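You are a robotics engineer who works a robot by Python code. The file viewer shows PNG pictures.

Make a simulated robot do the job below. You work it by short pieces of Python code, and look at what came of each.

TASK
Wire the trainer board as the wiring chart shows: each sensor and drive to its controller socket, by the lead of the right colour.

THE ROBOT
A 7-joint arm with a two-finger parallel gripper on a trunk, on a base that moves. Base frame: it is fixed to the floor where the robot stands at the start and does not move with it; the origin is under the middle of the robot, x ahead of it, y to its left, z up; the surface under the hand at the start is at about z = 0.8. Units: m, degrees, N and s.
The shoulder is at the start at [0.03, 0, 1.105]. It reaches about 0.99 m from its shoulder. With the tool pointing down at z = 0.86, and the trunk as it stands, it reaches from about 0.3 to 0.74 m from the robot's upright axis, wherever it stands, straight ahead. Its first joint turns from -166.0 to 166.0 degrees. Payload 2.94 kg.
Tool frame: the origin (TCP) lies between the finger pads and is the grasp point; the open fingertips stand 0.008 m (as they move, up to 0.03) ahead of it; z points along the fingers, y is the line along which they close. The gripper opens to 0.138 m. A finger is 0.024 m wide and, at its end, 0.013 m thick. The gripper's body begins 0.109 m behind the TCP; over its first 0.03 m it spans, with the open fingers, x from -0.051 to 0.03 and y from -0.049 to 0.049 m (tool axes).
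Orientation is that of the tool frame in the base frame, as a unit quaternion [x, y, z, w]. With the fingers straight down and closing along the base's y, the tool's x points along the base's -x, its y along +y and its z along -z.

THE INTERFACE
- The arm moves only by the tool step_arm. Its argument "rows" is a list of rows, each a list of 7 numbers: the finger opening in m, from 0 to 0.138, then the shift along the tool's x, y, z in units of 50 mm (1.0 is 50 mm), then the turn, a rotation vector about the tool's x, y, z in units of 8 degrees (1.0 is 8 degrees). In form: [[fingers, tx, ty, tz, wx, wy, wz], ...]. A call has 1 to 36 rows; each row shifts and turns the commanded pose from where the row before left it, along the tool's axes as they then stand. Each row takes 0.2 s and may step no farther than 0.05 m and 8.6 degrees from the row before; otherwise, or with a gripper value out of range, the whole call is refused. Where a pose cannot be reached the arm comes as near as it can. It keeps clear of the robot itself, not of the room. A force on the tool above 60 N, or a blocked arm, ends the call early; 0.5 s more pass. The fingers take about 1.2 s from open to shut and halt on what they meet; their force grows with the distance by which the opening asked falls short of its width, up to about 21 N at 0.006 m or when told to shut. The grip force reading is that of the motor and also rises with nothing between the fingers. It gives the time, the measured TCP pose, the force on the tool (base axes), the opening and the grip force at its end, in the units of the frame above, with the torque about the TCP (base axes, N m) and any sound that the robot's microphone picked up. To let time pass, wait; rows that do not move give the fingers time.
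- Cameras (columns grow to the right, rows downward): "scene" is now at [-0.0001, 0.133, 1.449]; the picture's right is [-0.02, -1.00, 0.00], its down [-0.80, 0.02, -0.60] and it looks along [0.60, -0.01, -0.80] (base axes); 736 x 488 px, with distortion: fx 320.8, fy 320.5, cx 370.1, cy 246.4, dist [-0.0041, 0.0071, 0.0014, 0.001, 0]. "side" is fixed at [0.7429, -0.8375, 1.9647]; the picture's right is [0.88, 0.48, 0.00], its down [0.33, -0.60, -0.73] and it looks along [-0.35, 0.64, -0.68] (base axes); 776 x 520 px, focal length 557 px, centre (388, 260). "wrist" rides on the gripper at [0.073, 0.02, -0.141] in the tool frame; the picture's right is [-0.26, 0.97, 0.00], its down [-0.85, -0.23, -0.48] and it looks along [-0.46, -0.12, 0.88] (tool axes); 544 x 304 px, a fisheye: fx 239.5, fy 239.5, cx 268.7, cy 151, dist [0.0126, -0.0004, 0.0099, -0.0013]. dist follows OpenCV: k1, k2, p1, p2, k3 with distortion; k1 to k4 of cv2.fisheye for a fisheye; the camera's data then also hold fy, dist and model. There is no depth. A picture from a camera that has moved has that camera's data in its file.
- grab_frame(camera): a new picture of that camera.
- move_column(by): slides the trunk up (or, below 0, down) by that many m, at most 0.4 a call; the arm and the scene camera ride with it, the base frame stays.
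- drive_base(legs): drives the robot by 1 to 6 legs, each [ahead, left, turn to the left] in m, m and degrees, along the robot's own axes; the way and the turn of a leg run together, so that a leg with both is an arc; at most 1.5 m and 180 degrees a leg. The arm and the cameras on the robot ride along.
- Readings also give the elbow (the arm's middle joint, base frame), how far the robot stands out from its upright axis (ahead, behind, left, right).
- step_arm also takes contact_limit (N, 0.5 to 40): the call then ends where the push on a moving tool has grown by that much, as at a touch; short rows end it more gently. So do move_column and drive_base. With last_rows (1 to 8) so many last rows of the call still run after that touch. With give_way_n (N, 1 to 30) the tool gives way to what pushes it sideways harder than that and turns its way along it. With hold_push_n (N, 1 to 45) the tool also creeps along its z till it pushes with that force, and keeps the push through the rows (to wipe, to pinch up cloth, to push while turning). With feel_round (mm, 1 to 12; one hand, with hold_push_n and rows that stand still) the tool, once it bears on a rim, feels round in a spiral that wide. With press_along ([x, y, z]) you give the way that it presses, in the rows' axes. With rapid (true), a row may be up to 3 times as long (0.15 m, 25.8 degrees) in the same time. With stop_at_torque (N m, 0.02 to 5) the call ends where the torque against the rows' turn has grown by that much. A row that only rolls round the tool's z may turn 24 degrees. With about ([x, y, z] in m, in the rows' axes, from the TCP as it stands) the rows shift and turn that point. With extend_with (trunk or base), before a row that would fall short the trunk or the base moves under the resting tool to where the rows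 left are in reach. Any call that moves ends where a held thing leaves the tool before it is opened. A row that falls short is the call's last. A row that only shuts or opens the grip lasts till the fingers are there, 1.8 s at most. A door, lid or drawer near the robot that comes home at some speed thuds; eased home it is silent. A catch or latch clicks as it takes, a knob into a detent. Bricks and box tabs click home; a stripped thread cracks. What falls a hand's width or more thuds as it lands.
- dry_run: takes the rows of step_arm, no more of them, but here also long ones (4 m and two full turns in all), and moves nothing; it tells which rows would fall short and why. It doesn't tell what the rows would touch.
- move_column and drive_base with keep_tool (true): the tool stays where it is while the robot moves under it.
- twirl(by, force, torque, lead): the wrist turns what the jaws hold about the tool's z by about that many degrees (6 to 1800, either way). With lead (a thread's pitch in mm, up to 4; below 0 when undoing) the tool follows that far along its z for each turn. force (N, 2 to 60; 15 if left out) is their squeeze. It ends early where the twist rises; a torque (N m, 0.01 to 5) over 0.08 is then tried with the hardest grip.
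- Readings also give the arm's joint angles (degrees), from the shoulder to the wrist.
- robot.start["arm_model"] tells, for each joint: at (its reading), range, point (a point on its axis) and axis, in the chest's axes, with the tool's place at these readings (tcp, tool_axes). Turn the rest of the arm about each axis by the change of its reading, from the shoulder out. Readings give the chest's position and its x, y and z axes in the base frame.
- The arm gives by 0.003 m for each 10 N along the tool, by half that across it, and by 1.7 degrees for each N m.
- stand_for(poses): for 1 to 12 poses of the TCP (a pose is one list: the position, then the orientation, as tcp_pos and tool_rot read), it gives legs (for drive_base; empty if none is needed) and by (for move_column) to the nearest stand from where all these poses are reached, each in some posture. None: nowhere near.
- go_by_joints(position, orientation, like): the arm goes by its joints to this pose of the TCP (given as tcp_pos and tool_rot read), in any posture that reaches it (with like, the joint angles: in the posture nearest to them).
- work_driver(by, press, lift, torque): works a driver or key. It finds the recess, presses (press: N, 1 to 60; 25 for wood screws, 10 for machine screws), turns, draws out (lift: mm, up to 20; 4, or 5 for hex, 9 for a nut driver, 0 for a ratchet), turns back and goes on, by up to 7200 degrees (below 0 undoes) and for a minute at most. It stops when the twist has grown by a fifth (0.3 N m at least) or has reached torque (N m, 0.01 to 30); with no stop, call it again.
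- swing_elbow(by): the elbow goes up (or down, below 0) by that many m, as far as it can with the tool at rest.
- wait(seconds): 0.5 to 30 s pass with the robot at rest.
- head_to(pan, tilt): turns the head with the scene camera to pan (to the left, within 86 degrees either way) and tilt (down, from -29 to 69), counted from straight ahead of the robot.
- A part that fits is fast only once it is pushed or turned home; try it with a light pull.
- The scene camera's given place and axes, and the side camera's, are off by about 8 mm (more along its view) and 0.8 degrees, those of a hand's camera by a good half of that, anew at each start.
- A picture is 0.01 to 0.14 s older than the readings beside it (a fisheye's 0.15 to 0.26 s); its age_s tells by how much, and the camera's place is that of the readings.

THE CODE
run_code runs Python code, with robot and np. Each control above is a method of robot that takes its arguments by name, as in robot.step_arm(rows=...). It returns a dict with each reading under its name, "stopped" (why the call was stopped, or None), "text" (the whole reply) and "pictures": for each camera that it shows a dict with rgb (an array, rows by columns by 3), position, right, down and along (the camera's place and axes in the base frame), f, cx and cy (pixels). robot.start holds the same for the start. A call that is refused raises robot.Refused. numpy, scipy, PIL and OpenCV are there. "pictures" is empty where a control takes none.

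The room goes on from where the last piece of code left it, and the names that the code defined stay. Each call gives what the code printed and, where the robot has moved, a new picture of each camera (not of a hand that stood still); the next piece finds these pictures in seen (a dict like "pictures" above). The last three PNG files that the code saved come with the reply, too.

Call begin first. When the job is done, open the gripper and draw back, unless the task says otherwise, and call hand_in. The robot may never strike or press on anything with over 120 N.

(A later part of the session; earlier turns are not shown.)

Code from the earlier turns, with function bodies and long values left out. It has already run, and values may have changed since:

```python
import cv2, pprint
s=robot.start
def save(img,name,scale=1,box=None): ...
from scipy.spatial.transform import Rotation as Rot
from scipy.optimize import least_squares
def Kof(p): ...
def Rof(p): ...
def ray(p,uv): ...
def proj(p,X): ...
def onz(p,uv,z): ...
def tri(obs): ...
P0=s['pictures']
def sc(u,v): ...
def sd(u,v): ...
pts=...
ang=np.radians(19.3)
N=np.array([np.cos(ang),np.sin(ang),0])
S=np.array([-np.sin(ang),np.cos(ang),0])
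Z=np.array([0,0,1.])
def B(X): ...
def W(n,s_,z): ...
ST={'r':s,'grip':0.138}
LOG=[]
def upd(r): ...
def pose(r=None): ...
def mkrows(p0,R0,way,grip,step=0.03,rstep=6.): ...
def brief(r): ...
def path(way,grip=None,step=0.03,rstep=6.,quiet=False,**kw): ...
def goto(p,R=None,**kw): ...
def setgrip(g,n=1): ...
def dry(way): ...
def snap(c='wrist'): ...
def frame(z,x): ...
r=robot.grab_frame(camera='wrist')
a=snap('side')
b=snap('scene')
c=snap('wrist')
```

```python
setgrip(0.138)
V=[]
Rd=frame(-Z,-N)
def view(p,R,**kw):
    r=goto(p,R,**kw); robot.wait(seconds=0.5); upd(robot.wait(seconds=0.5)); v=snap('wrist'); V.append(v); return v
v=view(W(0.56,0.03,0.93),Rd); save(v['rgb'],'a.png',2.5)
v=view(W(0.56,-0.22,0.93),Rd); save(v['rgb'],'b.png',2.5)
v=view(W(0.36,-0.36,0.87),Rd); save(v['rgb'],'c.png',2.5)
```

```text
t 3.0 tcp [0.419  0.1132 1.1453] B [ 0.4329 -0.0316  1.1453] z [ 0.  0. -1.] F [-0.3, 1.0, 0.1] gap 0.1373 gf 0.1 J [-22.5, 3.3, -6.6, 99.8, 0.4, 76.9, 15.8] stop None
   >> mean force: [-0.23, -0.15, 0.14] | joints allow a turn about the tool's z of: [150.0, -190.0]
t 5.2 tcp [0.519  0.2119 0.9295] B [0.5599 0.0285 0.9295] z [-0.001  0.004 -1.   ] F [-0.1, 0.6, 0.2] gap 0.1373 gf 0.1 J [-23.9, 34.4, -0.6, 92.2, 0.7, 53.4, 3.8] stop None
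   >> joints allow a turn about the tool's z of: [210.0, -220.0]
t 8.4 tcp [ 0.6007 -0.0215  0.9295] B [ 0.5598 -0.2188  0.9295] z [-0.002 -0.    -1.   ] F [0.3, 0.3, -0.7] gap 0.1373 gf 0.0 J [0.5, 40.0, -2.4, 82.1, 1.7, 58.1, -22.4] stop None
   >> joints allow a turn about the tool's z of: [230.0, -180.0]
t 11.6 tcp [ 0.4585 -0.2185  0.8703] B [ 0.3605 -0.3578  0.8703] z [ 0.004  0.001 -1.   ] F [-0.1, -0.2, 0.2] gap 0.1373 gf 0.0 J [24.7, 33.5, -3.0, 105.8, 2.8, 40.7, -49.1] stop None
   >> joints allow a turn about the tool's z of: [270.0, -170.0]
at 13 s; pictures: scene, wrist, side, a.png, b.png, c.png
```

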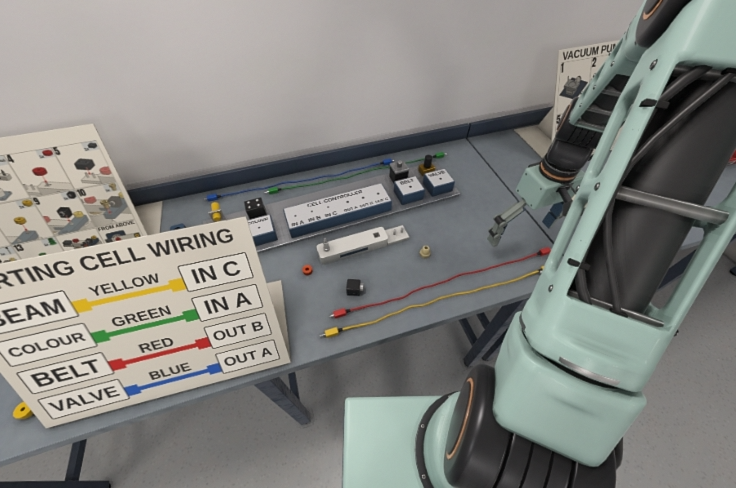

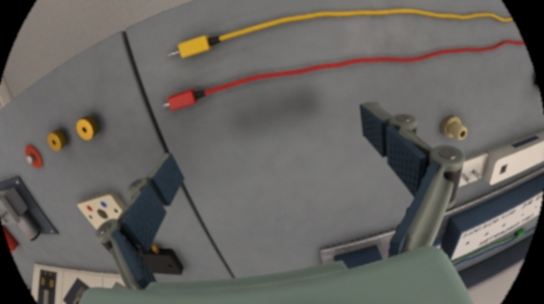

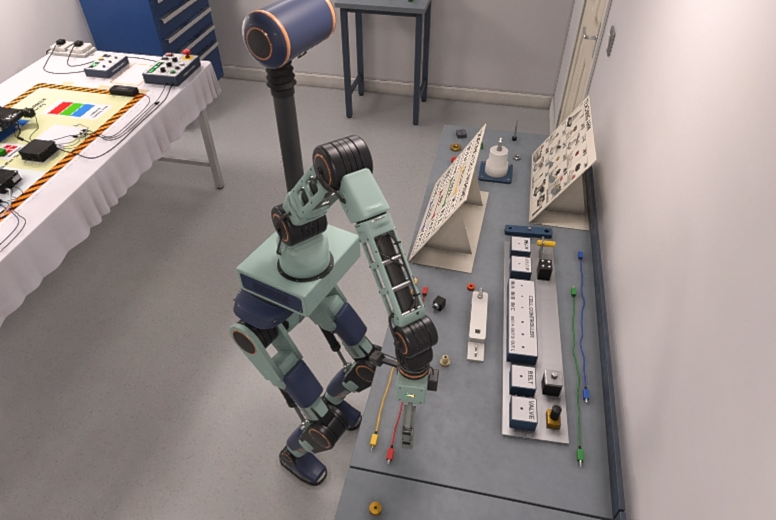

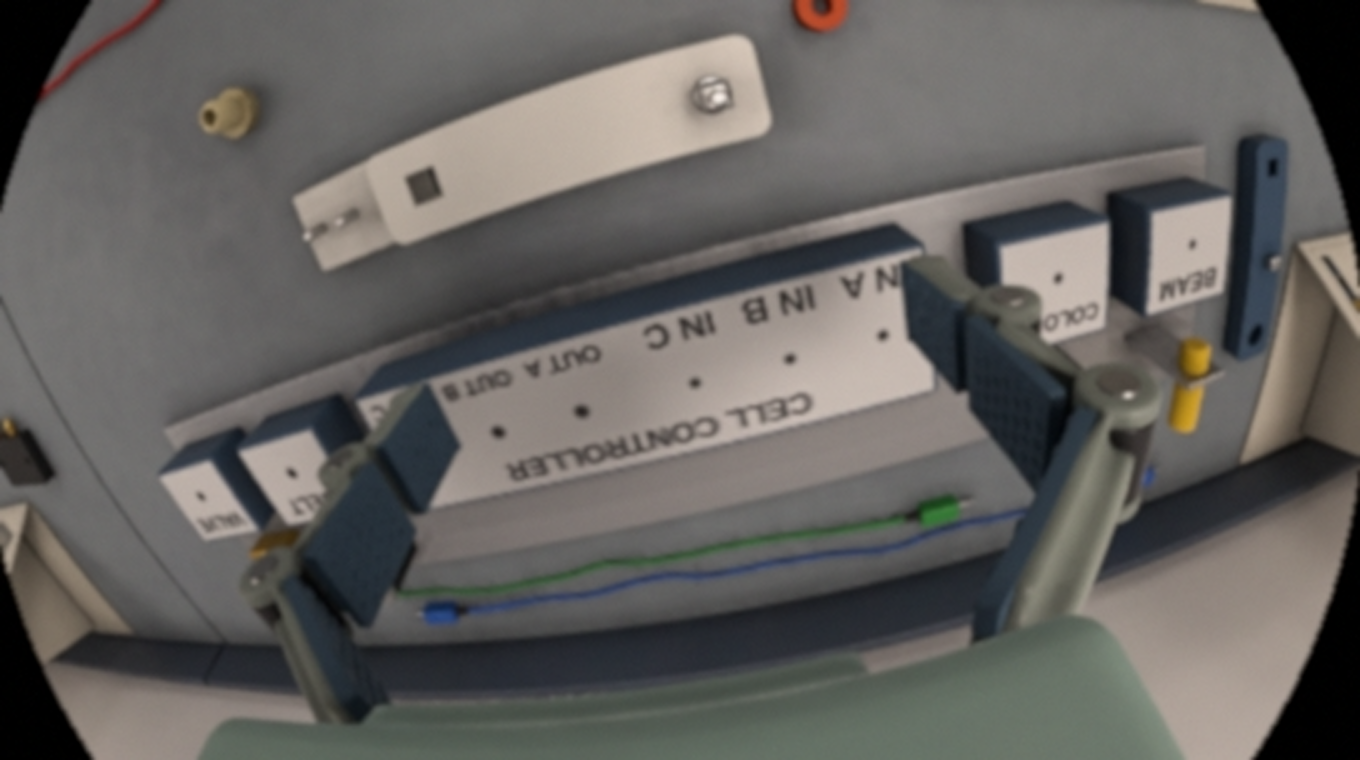

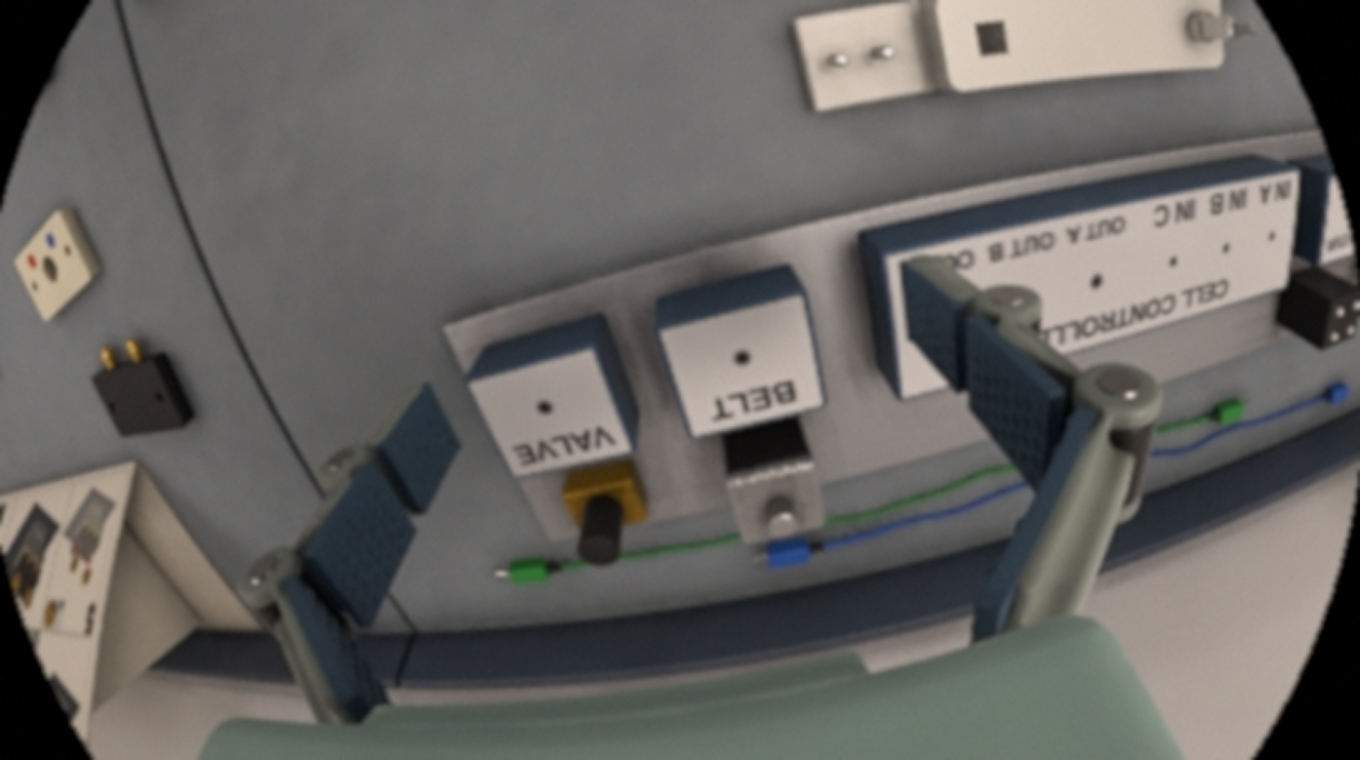

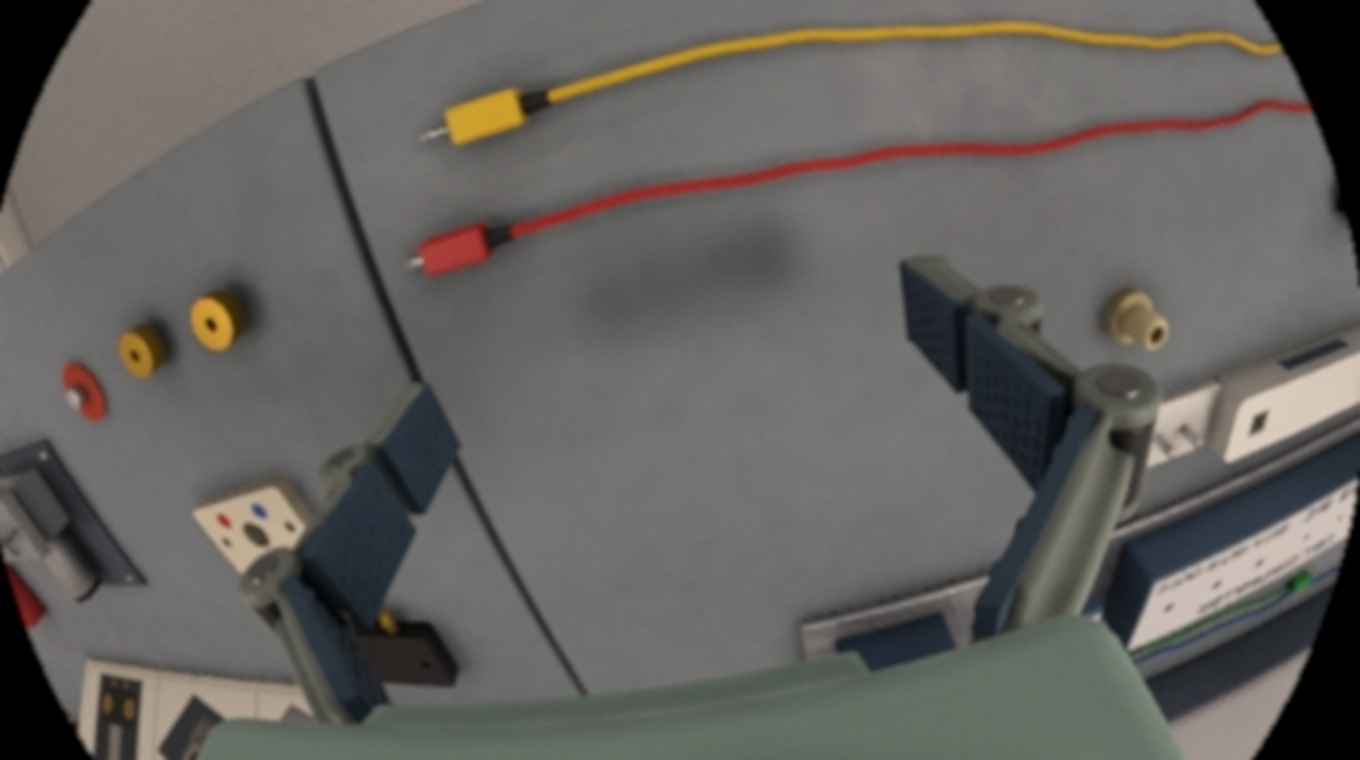

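```python
def tdir(az):  # horizontal unit vector, az measured from N toward S
    a=np.radians(az); return np.cos(a)*N+np.sin(a)*S
def tilted(az,tilt):
    # tool points 'tilt' degrees from straight down toward az; camera (+x) on the lower side
    h=tdir(az);t=np.radians(tilt)
    return frame(np.sin(t)*h-np.cos(t)*Z,-np.cos(t)*h-np.sin(t)*Z)
goto(W(0.45,-0.25,0.98),Rd)
v=view(W(0.60,-0.1,0.92),tilted(60,0)); save(v['rgb'],'a.png',2)
v=view(W(0.60,0.0,0.92),tilted(80,35)); save(v['rgb'],'b.png',2)
v=view(W(0.58,-0.1,0.92),tilted(0,35))
v=view(W(0.60,-0.15,0.92),tilted(-70,30)); save(v['rgb'],'c.png',2)
v=view(W(0.61,0.0,0.92),tilted(-80,0))
v=view(W(0.63,0.12,0.94),tilted(0,0))
v=view(W(0.62,0.2,0.94),tilted(60,20))
```

```text
t 14.1 tcp [ 0.5085 -0.0909  0.9815] B [ 0.4499 -0.2539  0.9815] z [ 0.003 -0.006 -1.   ] F [0.3, -0.1, -0.3] gap 0.1373 gf 0.1 J [9.1, 23.9, -1.8, 100.0, 0.4, 56.0, -30.0] stop None
   >> joints allow a turn about the tool's z of: [250.0, -190.0]
t 16.9 tcp [0.5993 0.1035 0.9208] B [ 0.5998 -0.1004  0.9208] z [-0.003  0.    -1.   ] F [0.2, -0.5, -0.1] gap 0.1373 gf 0.0 J [-2.7, 42.4, 12.0, 80.3, -9.3, 58.4, -62.7] stop None
   >> joints allow a turn about the tool's z of: [270.0, -130.0]
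t 19.6 tcp [0.566  0.2005 0.918 ] B [0.6005 0.0022 0.918 ] z [-0.097  0.562 -0.821] F [-0.8, -0.4, 0.4] gap 0.1373 gf 0.0 J [18.7, 49.7, 36.3, 85.9, 10.1, 52.7, -98.7] stop None
   >> joints allow a turn about the tool's z of: [300.0, -120.0]
t 23.9 tcp [0.5815 0.0979 0.9221] B [ 0.5812 -0.0998  0.9221] z [ 0.545  0.191 -0.816] F [-0.5, -0.5, -1.1] gap 0.1373 gf 0.1 J [12.0, 26.5, 21.5, 121.6, 42.9, -1.3, -57.7] stop None
   >> joints allow a turn about the tool's z of: [280.0, -240.0]
t 27.7 tcp [0.6138 0.0566 0.9193] B [ 0.598  -0.1495  0.9193] z [ 0.319 -0.387 -0.865] F [0.4, -0.1, -0.8] gap 0.1373 gf 0.0 J [-63.2, 65.8, -74.0, 96.1, 49.8, 46.5, 33.7] stop None
   >> joints allow a turn about the tool's z of: [150.0, -270.0]
t 30.3 tcp [0.5738 0.2018 0.9194] B [0.6083 0.0008 0.9194] z [-0.005  0.003 -1.   ] F [0.1, 0.1, 1.0] gap 0.1373 gf 0.1 J [-55.7, 60.4, -64.7, 80.1, 55.0, 74.0, 48.4] stop None
   >> joints allow a turn about the tool's z of: [130.0, -280.0]
t 34.5 tcp [0.5563 0.3214 0.9419] B [0.6313 0.1195 0.9419] z [-0.002 -0.    -1.   ] F [0.8, -0.9, 0.8] gap 0.1373 gf 0.3 J [-57.6, 56.7, -52.0, 68.0, 43.2, 74.3, -11.2] stop None
   >> joints allow a turn about the tool's z of: [190.0, -200.0]
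t 38.1 tcp [0.5188 0.3932 0.9402] B [0.6196 0.1996 0.9402] z [ 0.062  0.329 -0.942] F [-0.2, 0.0, 0.3] gap 0.1373 gf 0.1 J [-55.2, 43.2, -34.2, 85.5, 48.9, 53.0, -77.4] stop None
   >> joints allow a turn about the tool's z of: [260.0, -160.0]
at 39 s; pictures: scene, wrist, side, a.png, b.png, c.png
```

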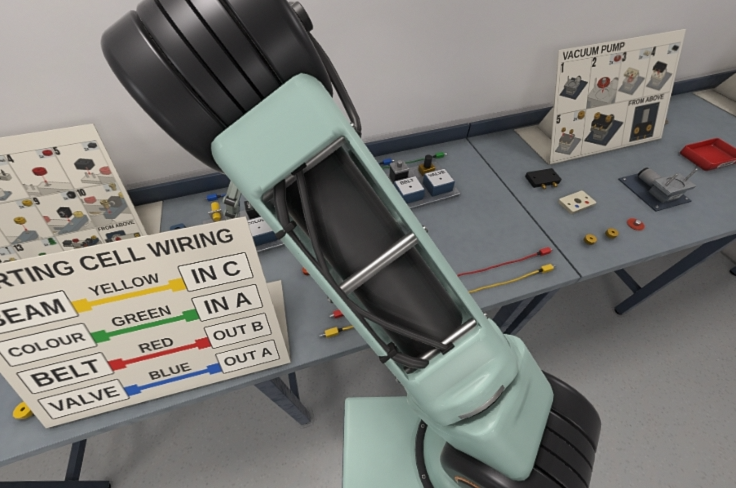

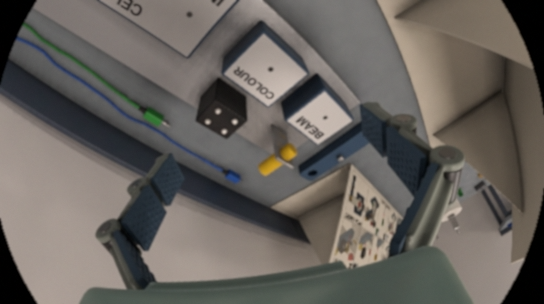

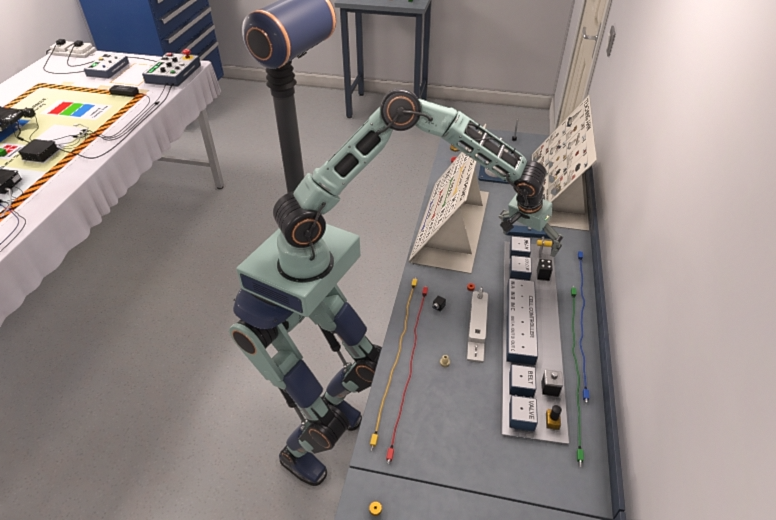

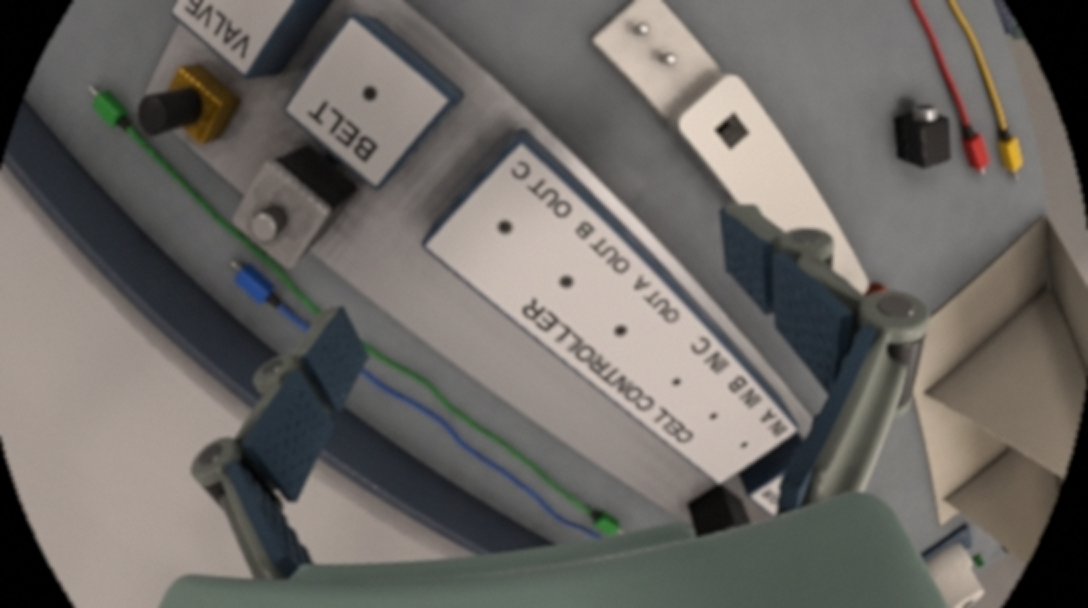

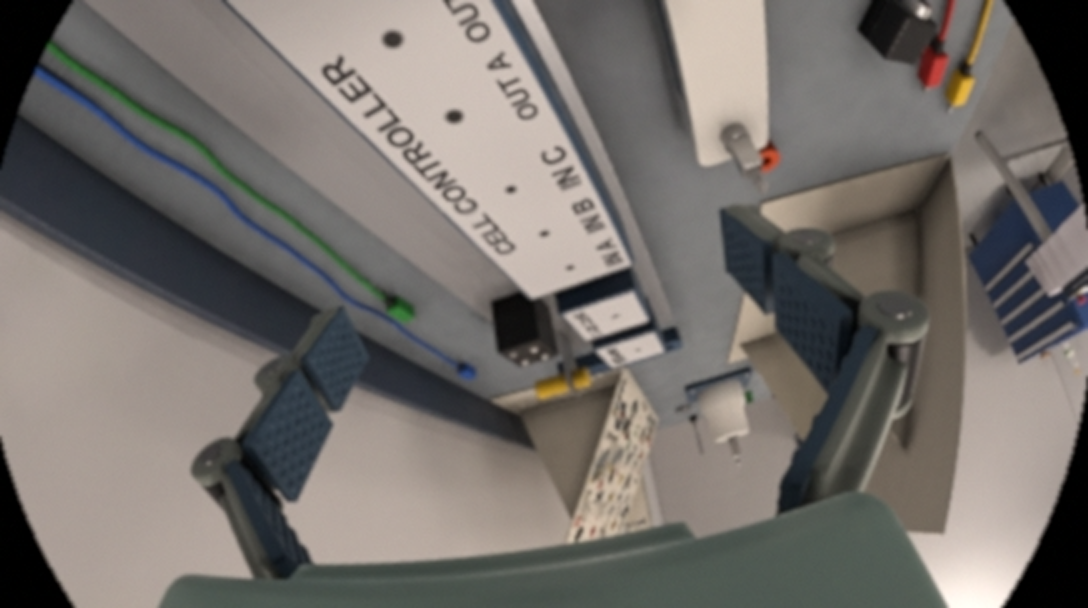

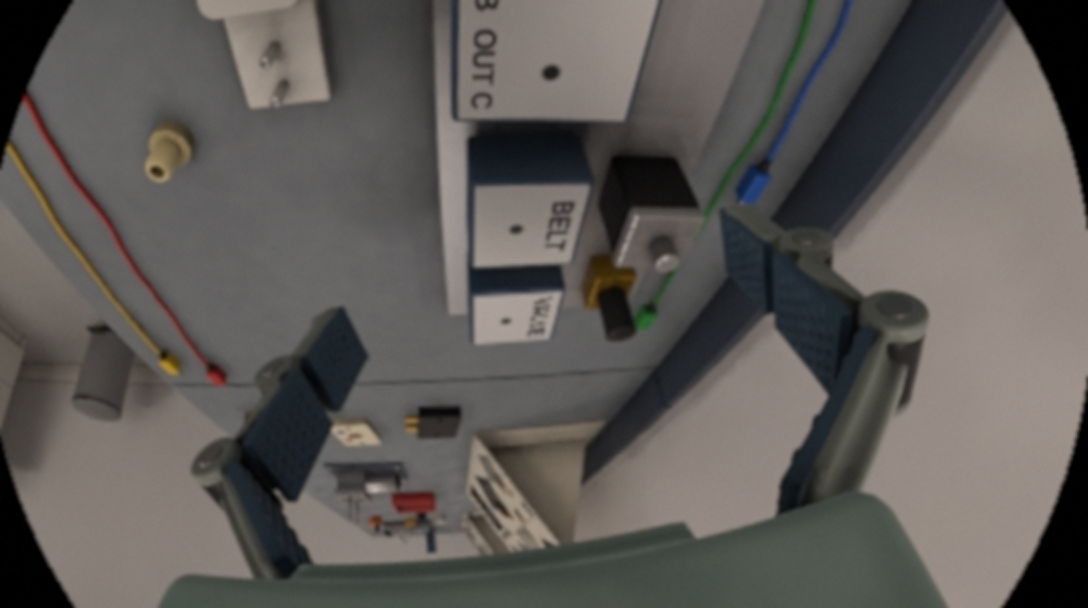

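```python
SOCK={k:tri([(P0['scene'],sc(*a)),(P0['side'],sd(*b))])[0] for k,(a,b) in pts.items() if k[0].isupper()}
SOCK['BEAM']=SOCK['COLOUR']+0.09*S
def holes(img):
    g=cv2.cvtColor(img,cv2.COLOR_RGB2GRAY).astype(np.float32)
    cl=cv2.morphologyEx(g,cv2.MORPH_CLOSE,cv2.getStructuringElement(cv2.MORPH_ELLIPSE,(15,15)))
    d=(cl-g)/np.maximum(cl,1)
    m=((d>0.15)&(cl>120)).astype(np.uint8)
    n,lab,st,cen=cv2.connectedComponentsWithStats(m)
    out=[]
    for i in range(1,n):
        x,y,w,h,a=st[i]
        if a<4 or w>16 or h>16 or a<0.55*w*h: continue
        if x<4 or y<4 or x+w>540 or y+h>300: continue
        ring=cv2.dilate((lab==i).astype(np.uint8),np.ones((7,7),np.uint8))-cv2.dilate((lab==i).astype(np.uint8),np.ones((3,3),np.uint8))
        if d[ring>0].max()>0.15 or g[ring>0].min()<110: continue
        mm=cv2.dilate((lab==i).astype(np.uint8),np.ones((3,3),np.uint8))>0
        ww=np.clip(d-0.05,0,1)*mm; yy,xx=np.mgrid[:g.shape[0],:g.shape[1]]
        out.append(((ww*xx).sum()/ww.sum(),(ww*yy).sum()/ww.sum(),a))
    return np.array(out).reshape(-1,3)
OBS=[]
for i,v in enumerate(V):
    H=holes(v['rgb'])
    for k,X in SOCK.items():
        uv=proj(v,X)
        if len(H)==0: continue
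        dd=np.linalg.norm(H[:,:2]-uv,axis=1);j=dd.argmin()
        if dd[j]<14: OBS.append((i,k,H[j,:2])); print(i,k,H[j].round(1),(H[j,:2]-uv).round(1))
```

```text
0 COLOUR [422.8 110.9  17. ] [-3.5 -6.3]
0 INA [352.7 133.7  22. ] [-2.9 -6.3]
0 INB [315.5 143.1  24. ] [-2.  -6.4]
0 INC [277.6 152.7  22. ] [-1.1 -6.6]
0 OUTA [232.2 164.1  36. ] [-0.7 -5.5]
0 OUTB [198.9 172.4  32. ] [ 0.2 -5.4]
0 BELT [116.3 188.8  18. ] [ 1.4 -4.2]
0 VALVE [ 80.  198.1  13. ] [ 2.  -3.4]
0 BEAM [476.5  97.3  13. ] [-3.3 -6.4]
1 INA [508.3  94.    8. ] [-3.2 -6.5]
1 INB [489.9  98.8  11. ] [-2.8 -6.7]
1 INC [468.8 104.2  13. ] [-2.6 -7.1]
1 OUTA [438.2 112.1  29. ] [-2.1 -6.7]
1 BELT [296.4 142.7  40. ] [ 0.4 -7. ]
1 VALVE [217.4 162.5  35. ] [ 2.4 -6.3]
2 INB [527.2 217.7   4. ] [-9.3  5.8]
2 INC [527.2 217.7   4. ] [ 4.3 -2.4]
2 OUTA [503.4 224.7   5. ] [-0.5 -5.2]
2 OUTB [486.2 233.5   6. ] [-0.4 -5.6]
2 OUTC [467.1 242.6   7. ] [-0.2 -6. ]
3 INA [371.6 222.   10. ] [ 0.  -4.8]
3 INB [356.3 207.6  13. ] [ 0.5 -4.7]
3 INC [337.8 190.5  17. ] [ 0.9 -4.6]
3 OUTA [309.8 164.9  39. ] [ 1.1 -3.7]
3 OUTB [282.7 140.4  46. ] [ 1.8 -3.1]
3 OUTC [252.  113.1  51. ] [ 2.9 -2. ]
3 BELT [184.5  46.3  55. ] [4.3 0.3]
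4 COLOUR [307.3 157.7   4. ] [-0.5 -4.4]
4 INA [284.6 133.4  12. ] [-1.4 -5.3]
4 INB [271.8 116.4  16. ] [-1.  -5.3]
4 INC [255.   94.3  25. ] [-0.5 -5.5]
4 OUTA [226.7  57.8  63. ] [-0.4 -4.6]
4 OUTB [195.9  19.2  90. ] [ 0.9 -3.7]
5 COLOUR [503.1  42.9   7. ] [-1.  -8.4]
5 INA [451.   52.6  12. ] [-1.7 -9.2]
5 INB [421.2  57.1  15. ] [-1.3 -9.5]
5 INC [386.7  63.1  20. ] [ -1.  -10.1]
5 OUTA [337.8  73.1  37. ] [-1.1 -9.3]
5 OUTB [295.1  83.2  38. ] [-0.8 -9.6]
5 OUTC [252.1  94.7  36. ] [ -0.2 -10. ]
5 BELT [167.3 117.4  31. ] [-0.4 -8.6]
5 VALVE [107.6 140.1  19. ] [ 0.3 -7.4]
6 OUTC [275.   35.9  77. ] [-8.  -9.8]
6 BELT [257.7 114.2  33. ] [-5.5 -7.7]
6 VALVE [252.5 160.1  17. ] [-3.8 -6.4]
7 INB [259.4  37.3  32. ] [-8.4 -2.7]
7 INC [264.4  83.2  33. ] [-8.  -4.7]
7 OUTA [270. 135.  47.] [-6.7 -4.9]
7 OUTB [273.8 170.7  38. ] [-5.8 -5.7]
7 OUTC [277.  200.7  27. ] [-5.  -6.3]
7 BELT [277.6 248.9  17. ] [-3.7 -5.2]
8 COLOUR [338.9  60.2  26. ] [-2.4 -5.8]
8 INA [253.6  87.5  31. ] [-0.3 -5.1]
8 INB [214.9  99.1  26. ] [ 0.4 -5.1]
8 INC [180.  110.7  22. ] [ 1.4 -5.1]
8 OUTA [142.8 124.1  32. ] [ 1.2 -4.1]
8 OUTB [117.8 133.9  25. ] [ 1.8 -3.9]
8 OUTC [ 96.7 142.7  23. ] [ 2.5 -3.7]
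8 BELT [ 60.  154.7  11. ] [ 2.1 -2.6]
8 VALVE [ 35.4 166.8   8. ] [ 2.5 -2. ]
8 BEAM [414.7  46.4  22. ] [-2.8 -6.3]
9 COLOUR [270.2  68.9  26. ] [ 0.7 -5.3]
9 BEAM [324.8 117.2  18. ] [ 0.5 -5.4]
at 39 s; pictures: none, as the robot has not moved
```

```python
OBS=[o for o in OBS if not(o[0]==2 and o[1] in('INB','INC'))]
# nominal mount
def mount(v):
    p,R=v['tcp']; return R.T@(v['position']-p),R.T@Rof(v)
ms=[mount(v) for v in V]
print(np.array([m[0] for m in ms]))
c0=np.mean([m[0] for m in ms],0);Rc0=Rot.from_matrix([m[1] for m in ms]).mean().as_matrix()
print(c0,Rc0)
def corr(v,x):
    # corrected wrist camera; the given camera pose carries the tool pose with more digits
    Rg=Rof(v);U,_,Vt=np.linalg.svd(Rg);Rg=U@Vt
    Rt=Rg@Rc0.T; p=v['tcp'][0]
    Rc=Rt@Rot.from_rotvec(x[3:6]).as_matrix()@Rc0
    q=dict(v);q['position']=p+Rt@(c0+x[:3]);q['right'],q['down'],q['along']=Rc.T;q['Rt']=Rt
    return q
keys=list(SOCK)
def res(x):
    X=dict(zip(keys,x[6:].reshape(-1,3)));cv=[corr(v,x[:6]) for v in V]
    return np.concatenate([proj(cv[i],X[k])-uv for i,k,uv in OBS])
x0=np.r_[np.zeros(6),np.array([SOCK[k] for k in keys]).ravel()]
so=least_squares(res,x0,loss='soft_l1',f_scale=0.5,x_scale=0.001)
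CAL=so.x[:6];print(CAL[:3]*1000,np.degrees(CAL[3:6]),'rms',res(so.x).std())
rr=res(so.x).reshape(-1,2)
for i in range(len(V)): print(i,rr[[o[0]==i for o in OBS]].mean(0).round(2),rr[[o[0]==i for o in OBS]].std(0).round(2))
SK=dict(zip(keys,so.x[6:].reshape(-1,3)))
for k in keys: print(k,SK[k],B(SK[k]))
print(np.sqrt(np.diag(np.linalg.inv(so.jac.T@so.jac)))[:9]*0.3*1000)
```

```text
[[ 0.0732  0.0201 -0.142 ]
 [ 0.0722  0.0204 -0.1421]
 [ 0.0724  0.0186 -0.1425]
 [ 0.0713  0.0199 -0.1419]
 [ 0.0735  0.0185 -0.1428]
 [ 0.0755  0.0205 -0.1428]
 [ 0.0719  0.0197 -0.142 ]
 [ 0.0716  0.0197 -0.1422]
 [ 0.0724  0.0205 -0.1428]
 [ 0.0727  0.0211 -0.1422]]
[ 0.0727  0.0199 -0.1423] [[-0.262  -0.8485 -0.4599]
 [ 0.9651 -0.23   -0.1255]
 [ 0.0007 -0.4767  0.8791]]
[-1.2966  1.9677 -1.1153] [-0.2011 -0.1359  0.4031] rms 0.5252339231573206
0 [ 0.47 -0.73] [0.21 0.25]
1 [0.11 0.18] [0.05 0.14]
2 [-0.03 -0.19] [0.02 0.07]
3 [-0.06  0.41] [0.12 0.11]
4 [-0.16  0.86] [0.08 0.1 ]
5 [-0.29 -0.72] [0.16 0.3 ]
6 [0.3  0.76] [0.23 0.29]
7 [0.66 0.56] [0.19 0.31]
8 [-0.48 -0.37] [0.18 0.32]
9 [-0.    0.14] [0.   0.04]
COLOUR [0.5039 0.3902 0.8483] [0.6046 0.2017 0.8483]
INA [0.5394 0.3072 0.8478] [0.6106 0.1117 0.8478]
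INB [0.5531 0.2678 0.8475] [0.6105 0.0699 0.8475]
INC [0.5671 0.228  0.8474] [0.6105 0.0278 0.8474]
OUTA [0.5843 0.1787 0.8477] [ 0.6105 -0.0245  0.8477]
OUTB [0.5982 0.139  0.8477] [ 0.6105 -0.0666  0.8477]
OUTC [0.6123 0.0999 0.8474] [ 0.6109 -0.1081  0.8474]
BELT [0.6366 0.0128 0.8477] [ 0.605  -0.1984  0.8477]
VALVE [ 0.6669 -0.0721  0.8476] [ 0.6056 -0.2884  0.8476]
BEAM [0.4741 0.4766 0.8465] [0.6049 0.2931 0.8465]
[0.3913 0.2494 0.4056 0.9195 1.5786 0.5124 0.2141 0.4459 0.6672]
at 39 s; pictures: none, as the robot has not moved
```

```python
def orth(R):
    U,_,Vt=np.linalg.svd(R);return U@Vt
def corrA(v,x):
    Rg=orth(Rof(v));Rt=Rg@Rc0.T;p=v['position']-Rt@c0
    q=dict(v);q['position']=p+Rt@(c0+x[:3]);q['right'],q['down'],q['along']=(Rt@Rot.from_rotvec(x[3:6]).as_matrix()@Rc0).T;q['Rt']=Rt;q['pt']=p
    return q
def corrB(v,x):
    p,Rt=v['tcp']
    q=dict(v);q['position']=p+Rt@(c0+x[:3]);q['right'],q['down'],q['along']=(Rt@Rot.from_rotvec(x[3:6]).as_matrix()@Rc0).T;q['Rt']=Rt;q['pt']=p
    return q
for f in (corrA,corrB):
    corr=f
    so=least_squares(res,x0,loss='soft_l1',f_scale=0.5,x_scale=0.001)
    print(so.x[:3]*1000,np.degrees(so.x[3:6]),'rms',res(so.x).std())
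    rr=res(so.x).reshape(-1,2)
    for i in range(len(V)): print(i,rr[[o[0]==i for o in OBS]].mean(0).round(2),rr[[o[0]==i for o in OBS]].std(0).round(2))
    print(np.array([B(x) for x in so.x[6:].reshape(-1,3)]))
for v in V:
    print(np.degrees(Rot.from_matrix(v['tcp'][1].T@orth(Rof(v))@Rc0.T).as_rotvec()).round(2),v['age_s'])
for i in range(3):
    r=robot.wait(seconds=0.5);print(r['tcp_pos'],r['tool_rot'],r['robot x, y, heading'],r['chest position'],robot.grab_frame(camera='wrist')['pictures']['wrist']['position'])
```

```text
[-0.1314  2.9195  2.5617] [-0.057  -0.2638  0.371 ] rms 0.46198633172101833
0 [ 0.61 -0.16] [0.19 0.14]
1 [0.07 0.54] [0.11 0.09]
2 [ 0.15 -0.29] [0.03 0.07]
3 [-0.12  0.28] [0.11 0.11]
4 [ 0.88 -0.26] [0.16 0.08]
5 [-0.64  0.4 ] [0.24 0.39]
6 [-0.73 -0.6 ] [0.29 0.15]
7 [ 0.3  -0.16] [0.13 0.06]
8 [-0.37 -0.14] [0.22 0.23]
9 [-0.13  0.31] [0.05 0.26]
[[ 0.6041  0.2033  0.8436]
 [ 0.6105  0.113   0.8433]
 [ 0.6103  0.0702  0.8438]
 [ 0.6104  0.0281  0.8437]
 [ 0.6106 -0.024   0.8439]
 [ 0.6108 -0.0661  0.8439]
 [ 0.611  -0.1081  0.8442]
 [ 0.6048 -0.1978  0.8446]
 [ 0.6053 -0.2878  0.8446]
 [ 0.6045  0.2957  0.8407]]
[-0.7604  1.9911 -0.5968] [-0.1814 -0.2365  0.409 ] rms 0.5327192922484859
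0 [ 0.58 -0.7 ] [0.21 0.28]
1 [-0.02 -0.07] [0.12 0.14]
2 [-0.1   0.16] [0.06 0.1 ]
3 [-0.22  0.35] [0.27 0.12]
4 [-0.16  0.91] [0.12 0.12]
5 [-0.11 -0.7 ] [0.14 0.33]
6 [0.22 0.73] [0.23 0.25]
7 [0.71 0.72] [0.26 0.38]
8 [-0.45 -0.23] [0.23 0.2 ]
9 [-0.1   0.07] [0.09 0.05]
[[ 0.6049  0.202   0.8474]
 [ 0.6107  0.1115  0.8475]
 [ 0.6106  0.0699  0.8473]
 [ 0.6106  0.0277  0.8472]
 [ 0.6105 -0.0245  0.8472]
 [ 0.6104 -0.0666  0.8471]
 [ 0.6108 -0.1082  0.8467]
 [ 0.6049 -0.1984  0.8474]
 [ 0.6052 -0.2883  0.8476]
 [ 0.6055  0.294   0.8451]]
[-0.05  0.    0.01] 0.172
[ 0.08  0.07 -0.08] 0.196
[-0.04 -0.14  0.05] 0.186
[0.06 0.05 0.1 ] 0.169
[ 0.03 -0.12  0.  ] 0.177
[-0.08 -0.11 -0.  ] 0.181
[-0.06  0.02 -0.07] 0.169
[ 0.04 -0.06  0.  ] 0.194
[ 0.02  0.15 -0.14] 0.181
[-0.01  0.13  0.13] 0.17
[0.519, 0.393, 0.9403] [-0.629, 0.758, 0.108, 0.131] [-0.0026, -0.003, 0.1] [-0.0012, -0.0011, 1.1054] [0.4767 0.2824 1.0496]
[0.519, 0.393, 0.9403] [-0.629, 0.758, 0.108, 0.131] [-0.0026, -0.003, 0.1] [-0.0012, -0.0011, 1.1054] [0.4767 0.2825 1.0496]
[0.519, 0.393, 0.9403] [-0.629, 0.758, 0.109, 0.132] [-0.0026, -0.003, 0.1] [-0.0012, -0.0011, 1.1054] [0.4767 0.2825 1.0496]
at 41 s; pictures: scene, wrist, side
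```

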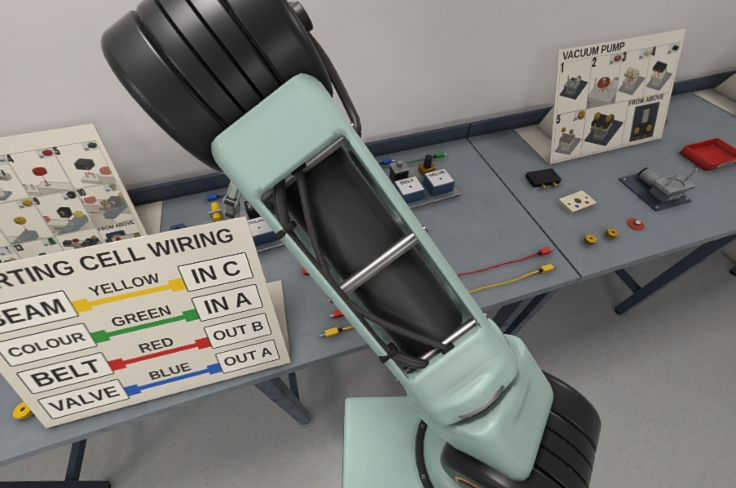

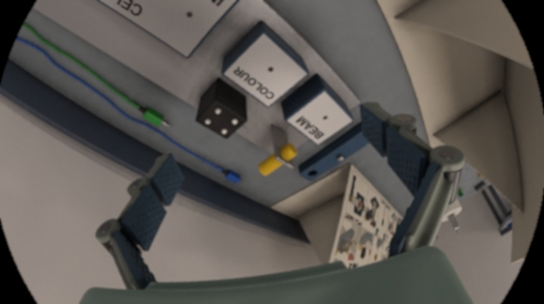

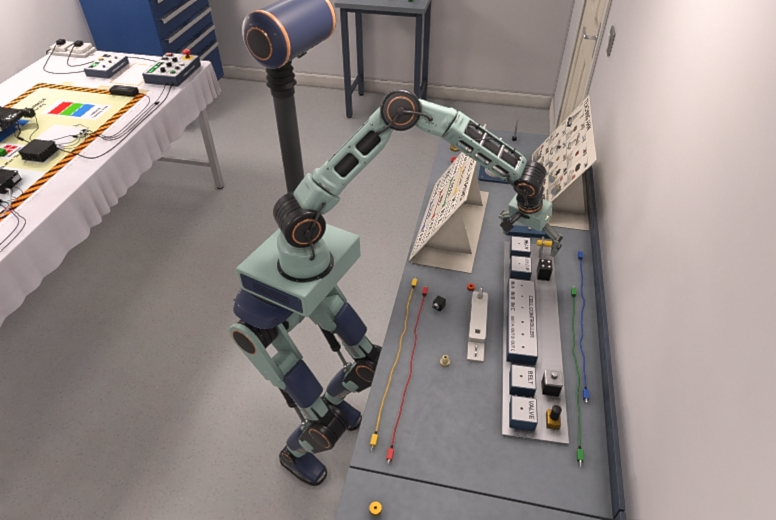

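```python
def corrC(v,x=None):
    if x is None: x=CAL
    Rg=orth(Rof(v));Rt=Rg@Rc0.T;p=0.5*(v['position']-Rt@np.array([0.0727,0.0199,-0.1415])+v['tcp'][0])
    q=dict(v);q['position']=p+Rt@(c0+x[:3]);q['right'],q['down'],q['along']=(Rt@Rot.from_rotvec(x[3:6]).as_matrix()@Rc0).T;q['Rt']=Rt;q['pt']=p
    return q
corr=corrC
so=least_squares(res,x0,loss='soft_l1',f_scale=0.5,x_scale=0.001)
CAL=so.x[:6];print(CAL[:3]*1000,np.degrees(CAL[3:6]),'rms',res(so.x).std())
SK=dict(zip(keys,so.x[6:].reshape(-1,3)))
for k in keys: print(k,B(SK[k]))
CV=[corrC(v) for v in V]
r=dry([(W(0.55,-0.1,1.0),Rd)]); print(r.keys())
save(V[9]['rgb'],'a.png',2.5);save(V[8]['rgb'],'b.png',2.5);save(V[7]['rgb'],'c.png',2.5)
```

```text
[-0.8515  2.3283  1.1445] [-0.1434 -0.1909  0.3763] rms 0.3722343309396235
COLOUR [0.6045 0.2026 0.8457]
INA [0.6107 0.1123 0.8455]
INB [0.6105 0.07   0.8457]
INC [0.6106 0.0279 0.8457]
OUTA [ 0.6107 -0.0243  0.8458]
OUTB [ 0.6108 -0.0663  0.8459]
OUTC [ 0.6111 -0.1081  0.8459]
BELT [ 0.605  -0.1981  0.8461]
VALVE [ 0.6055 -0.2881  0.8461]
BEAM [0.6047 0.2943 0.8438]
every row is in reach
dict_keys(['stopped', 'text', 'every row is in reach', 'pictures'])
at 41 s; pictures: scene, wrist, side, a.png, b.png, c.png
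```

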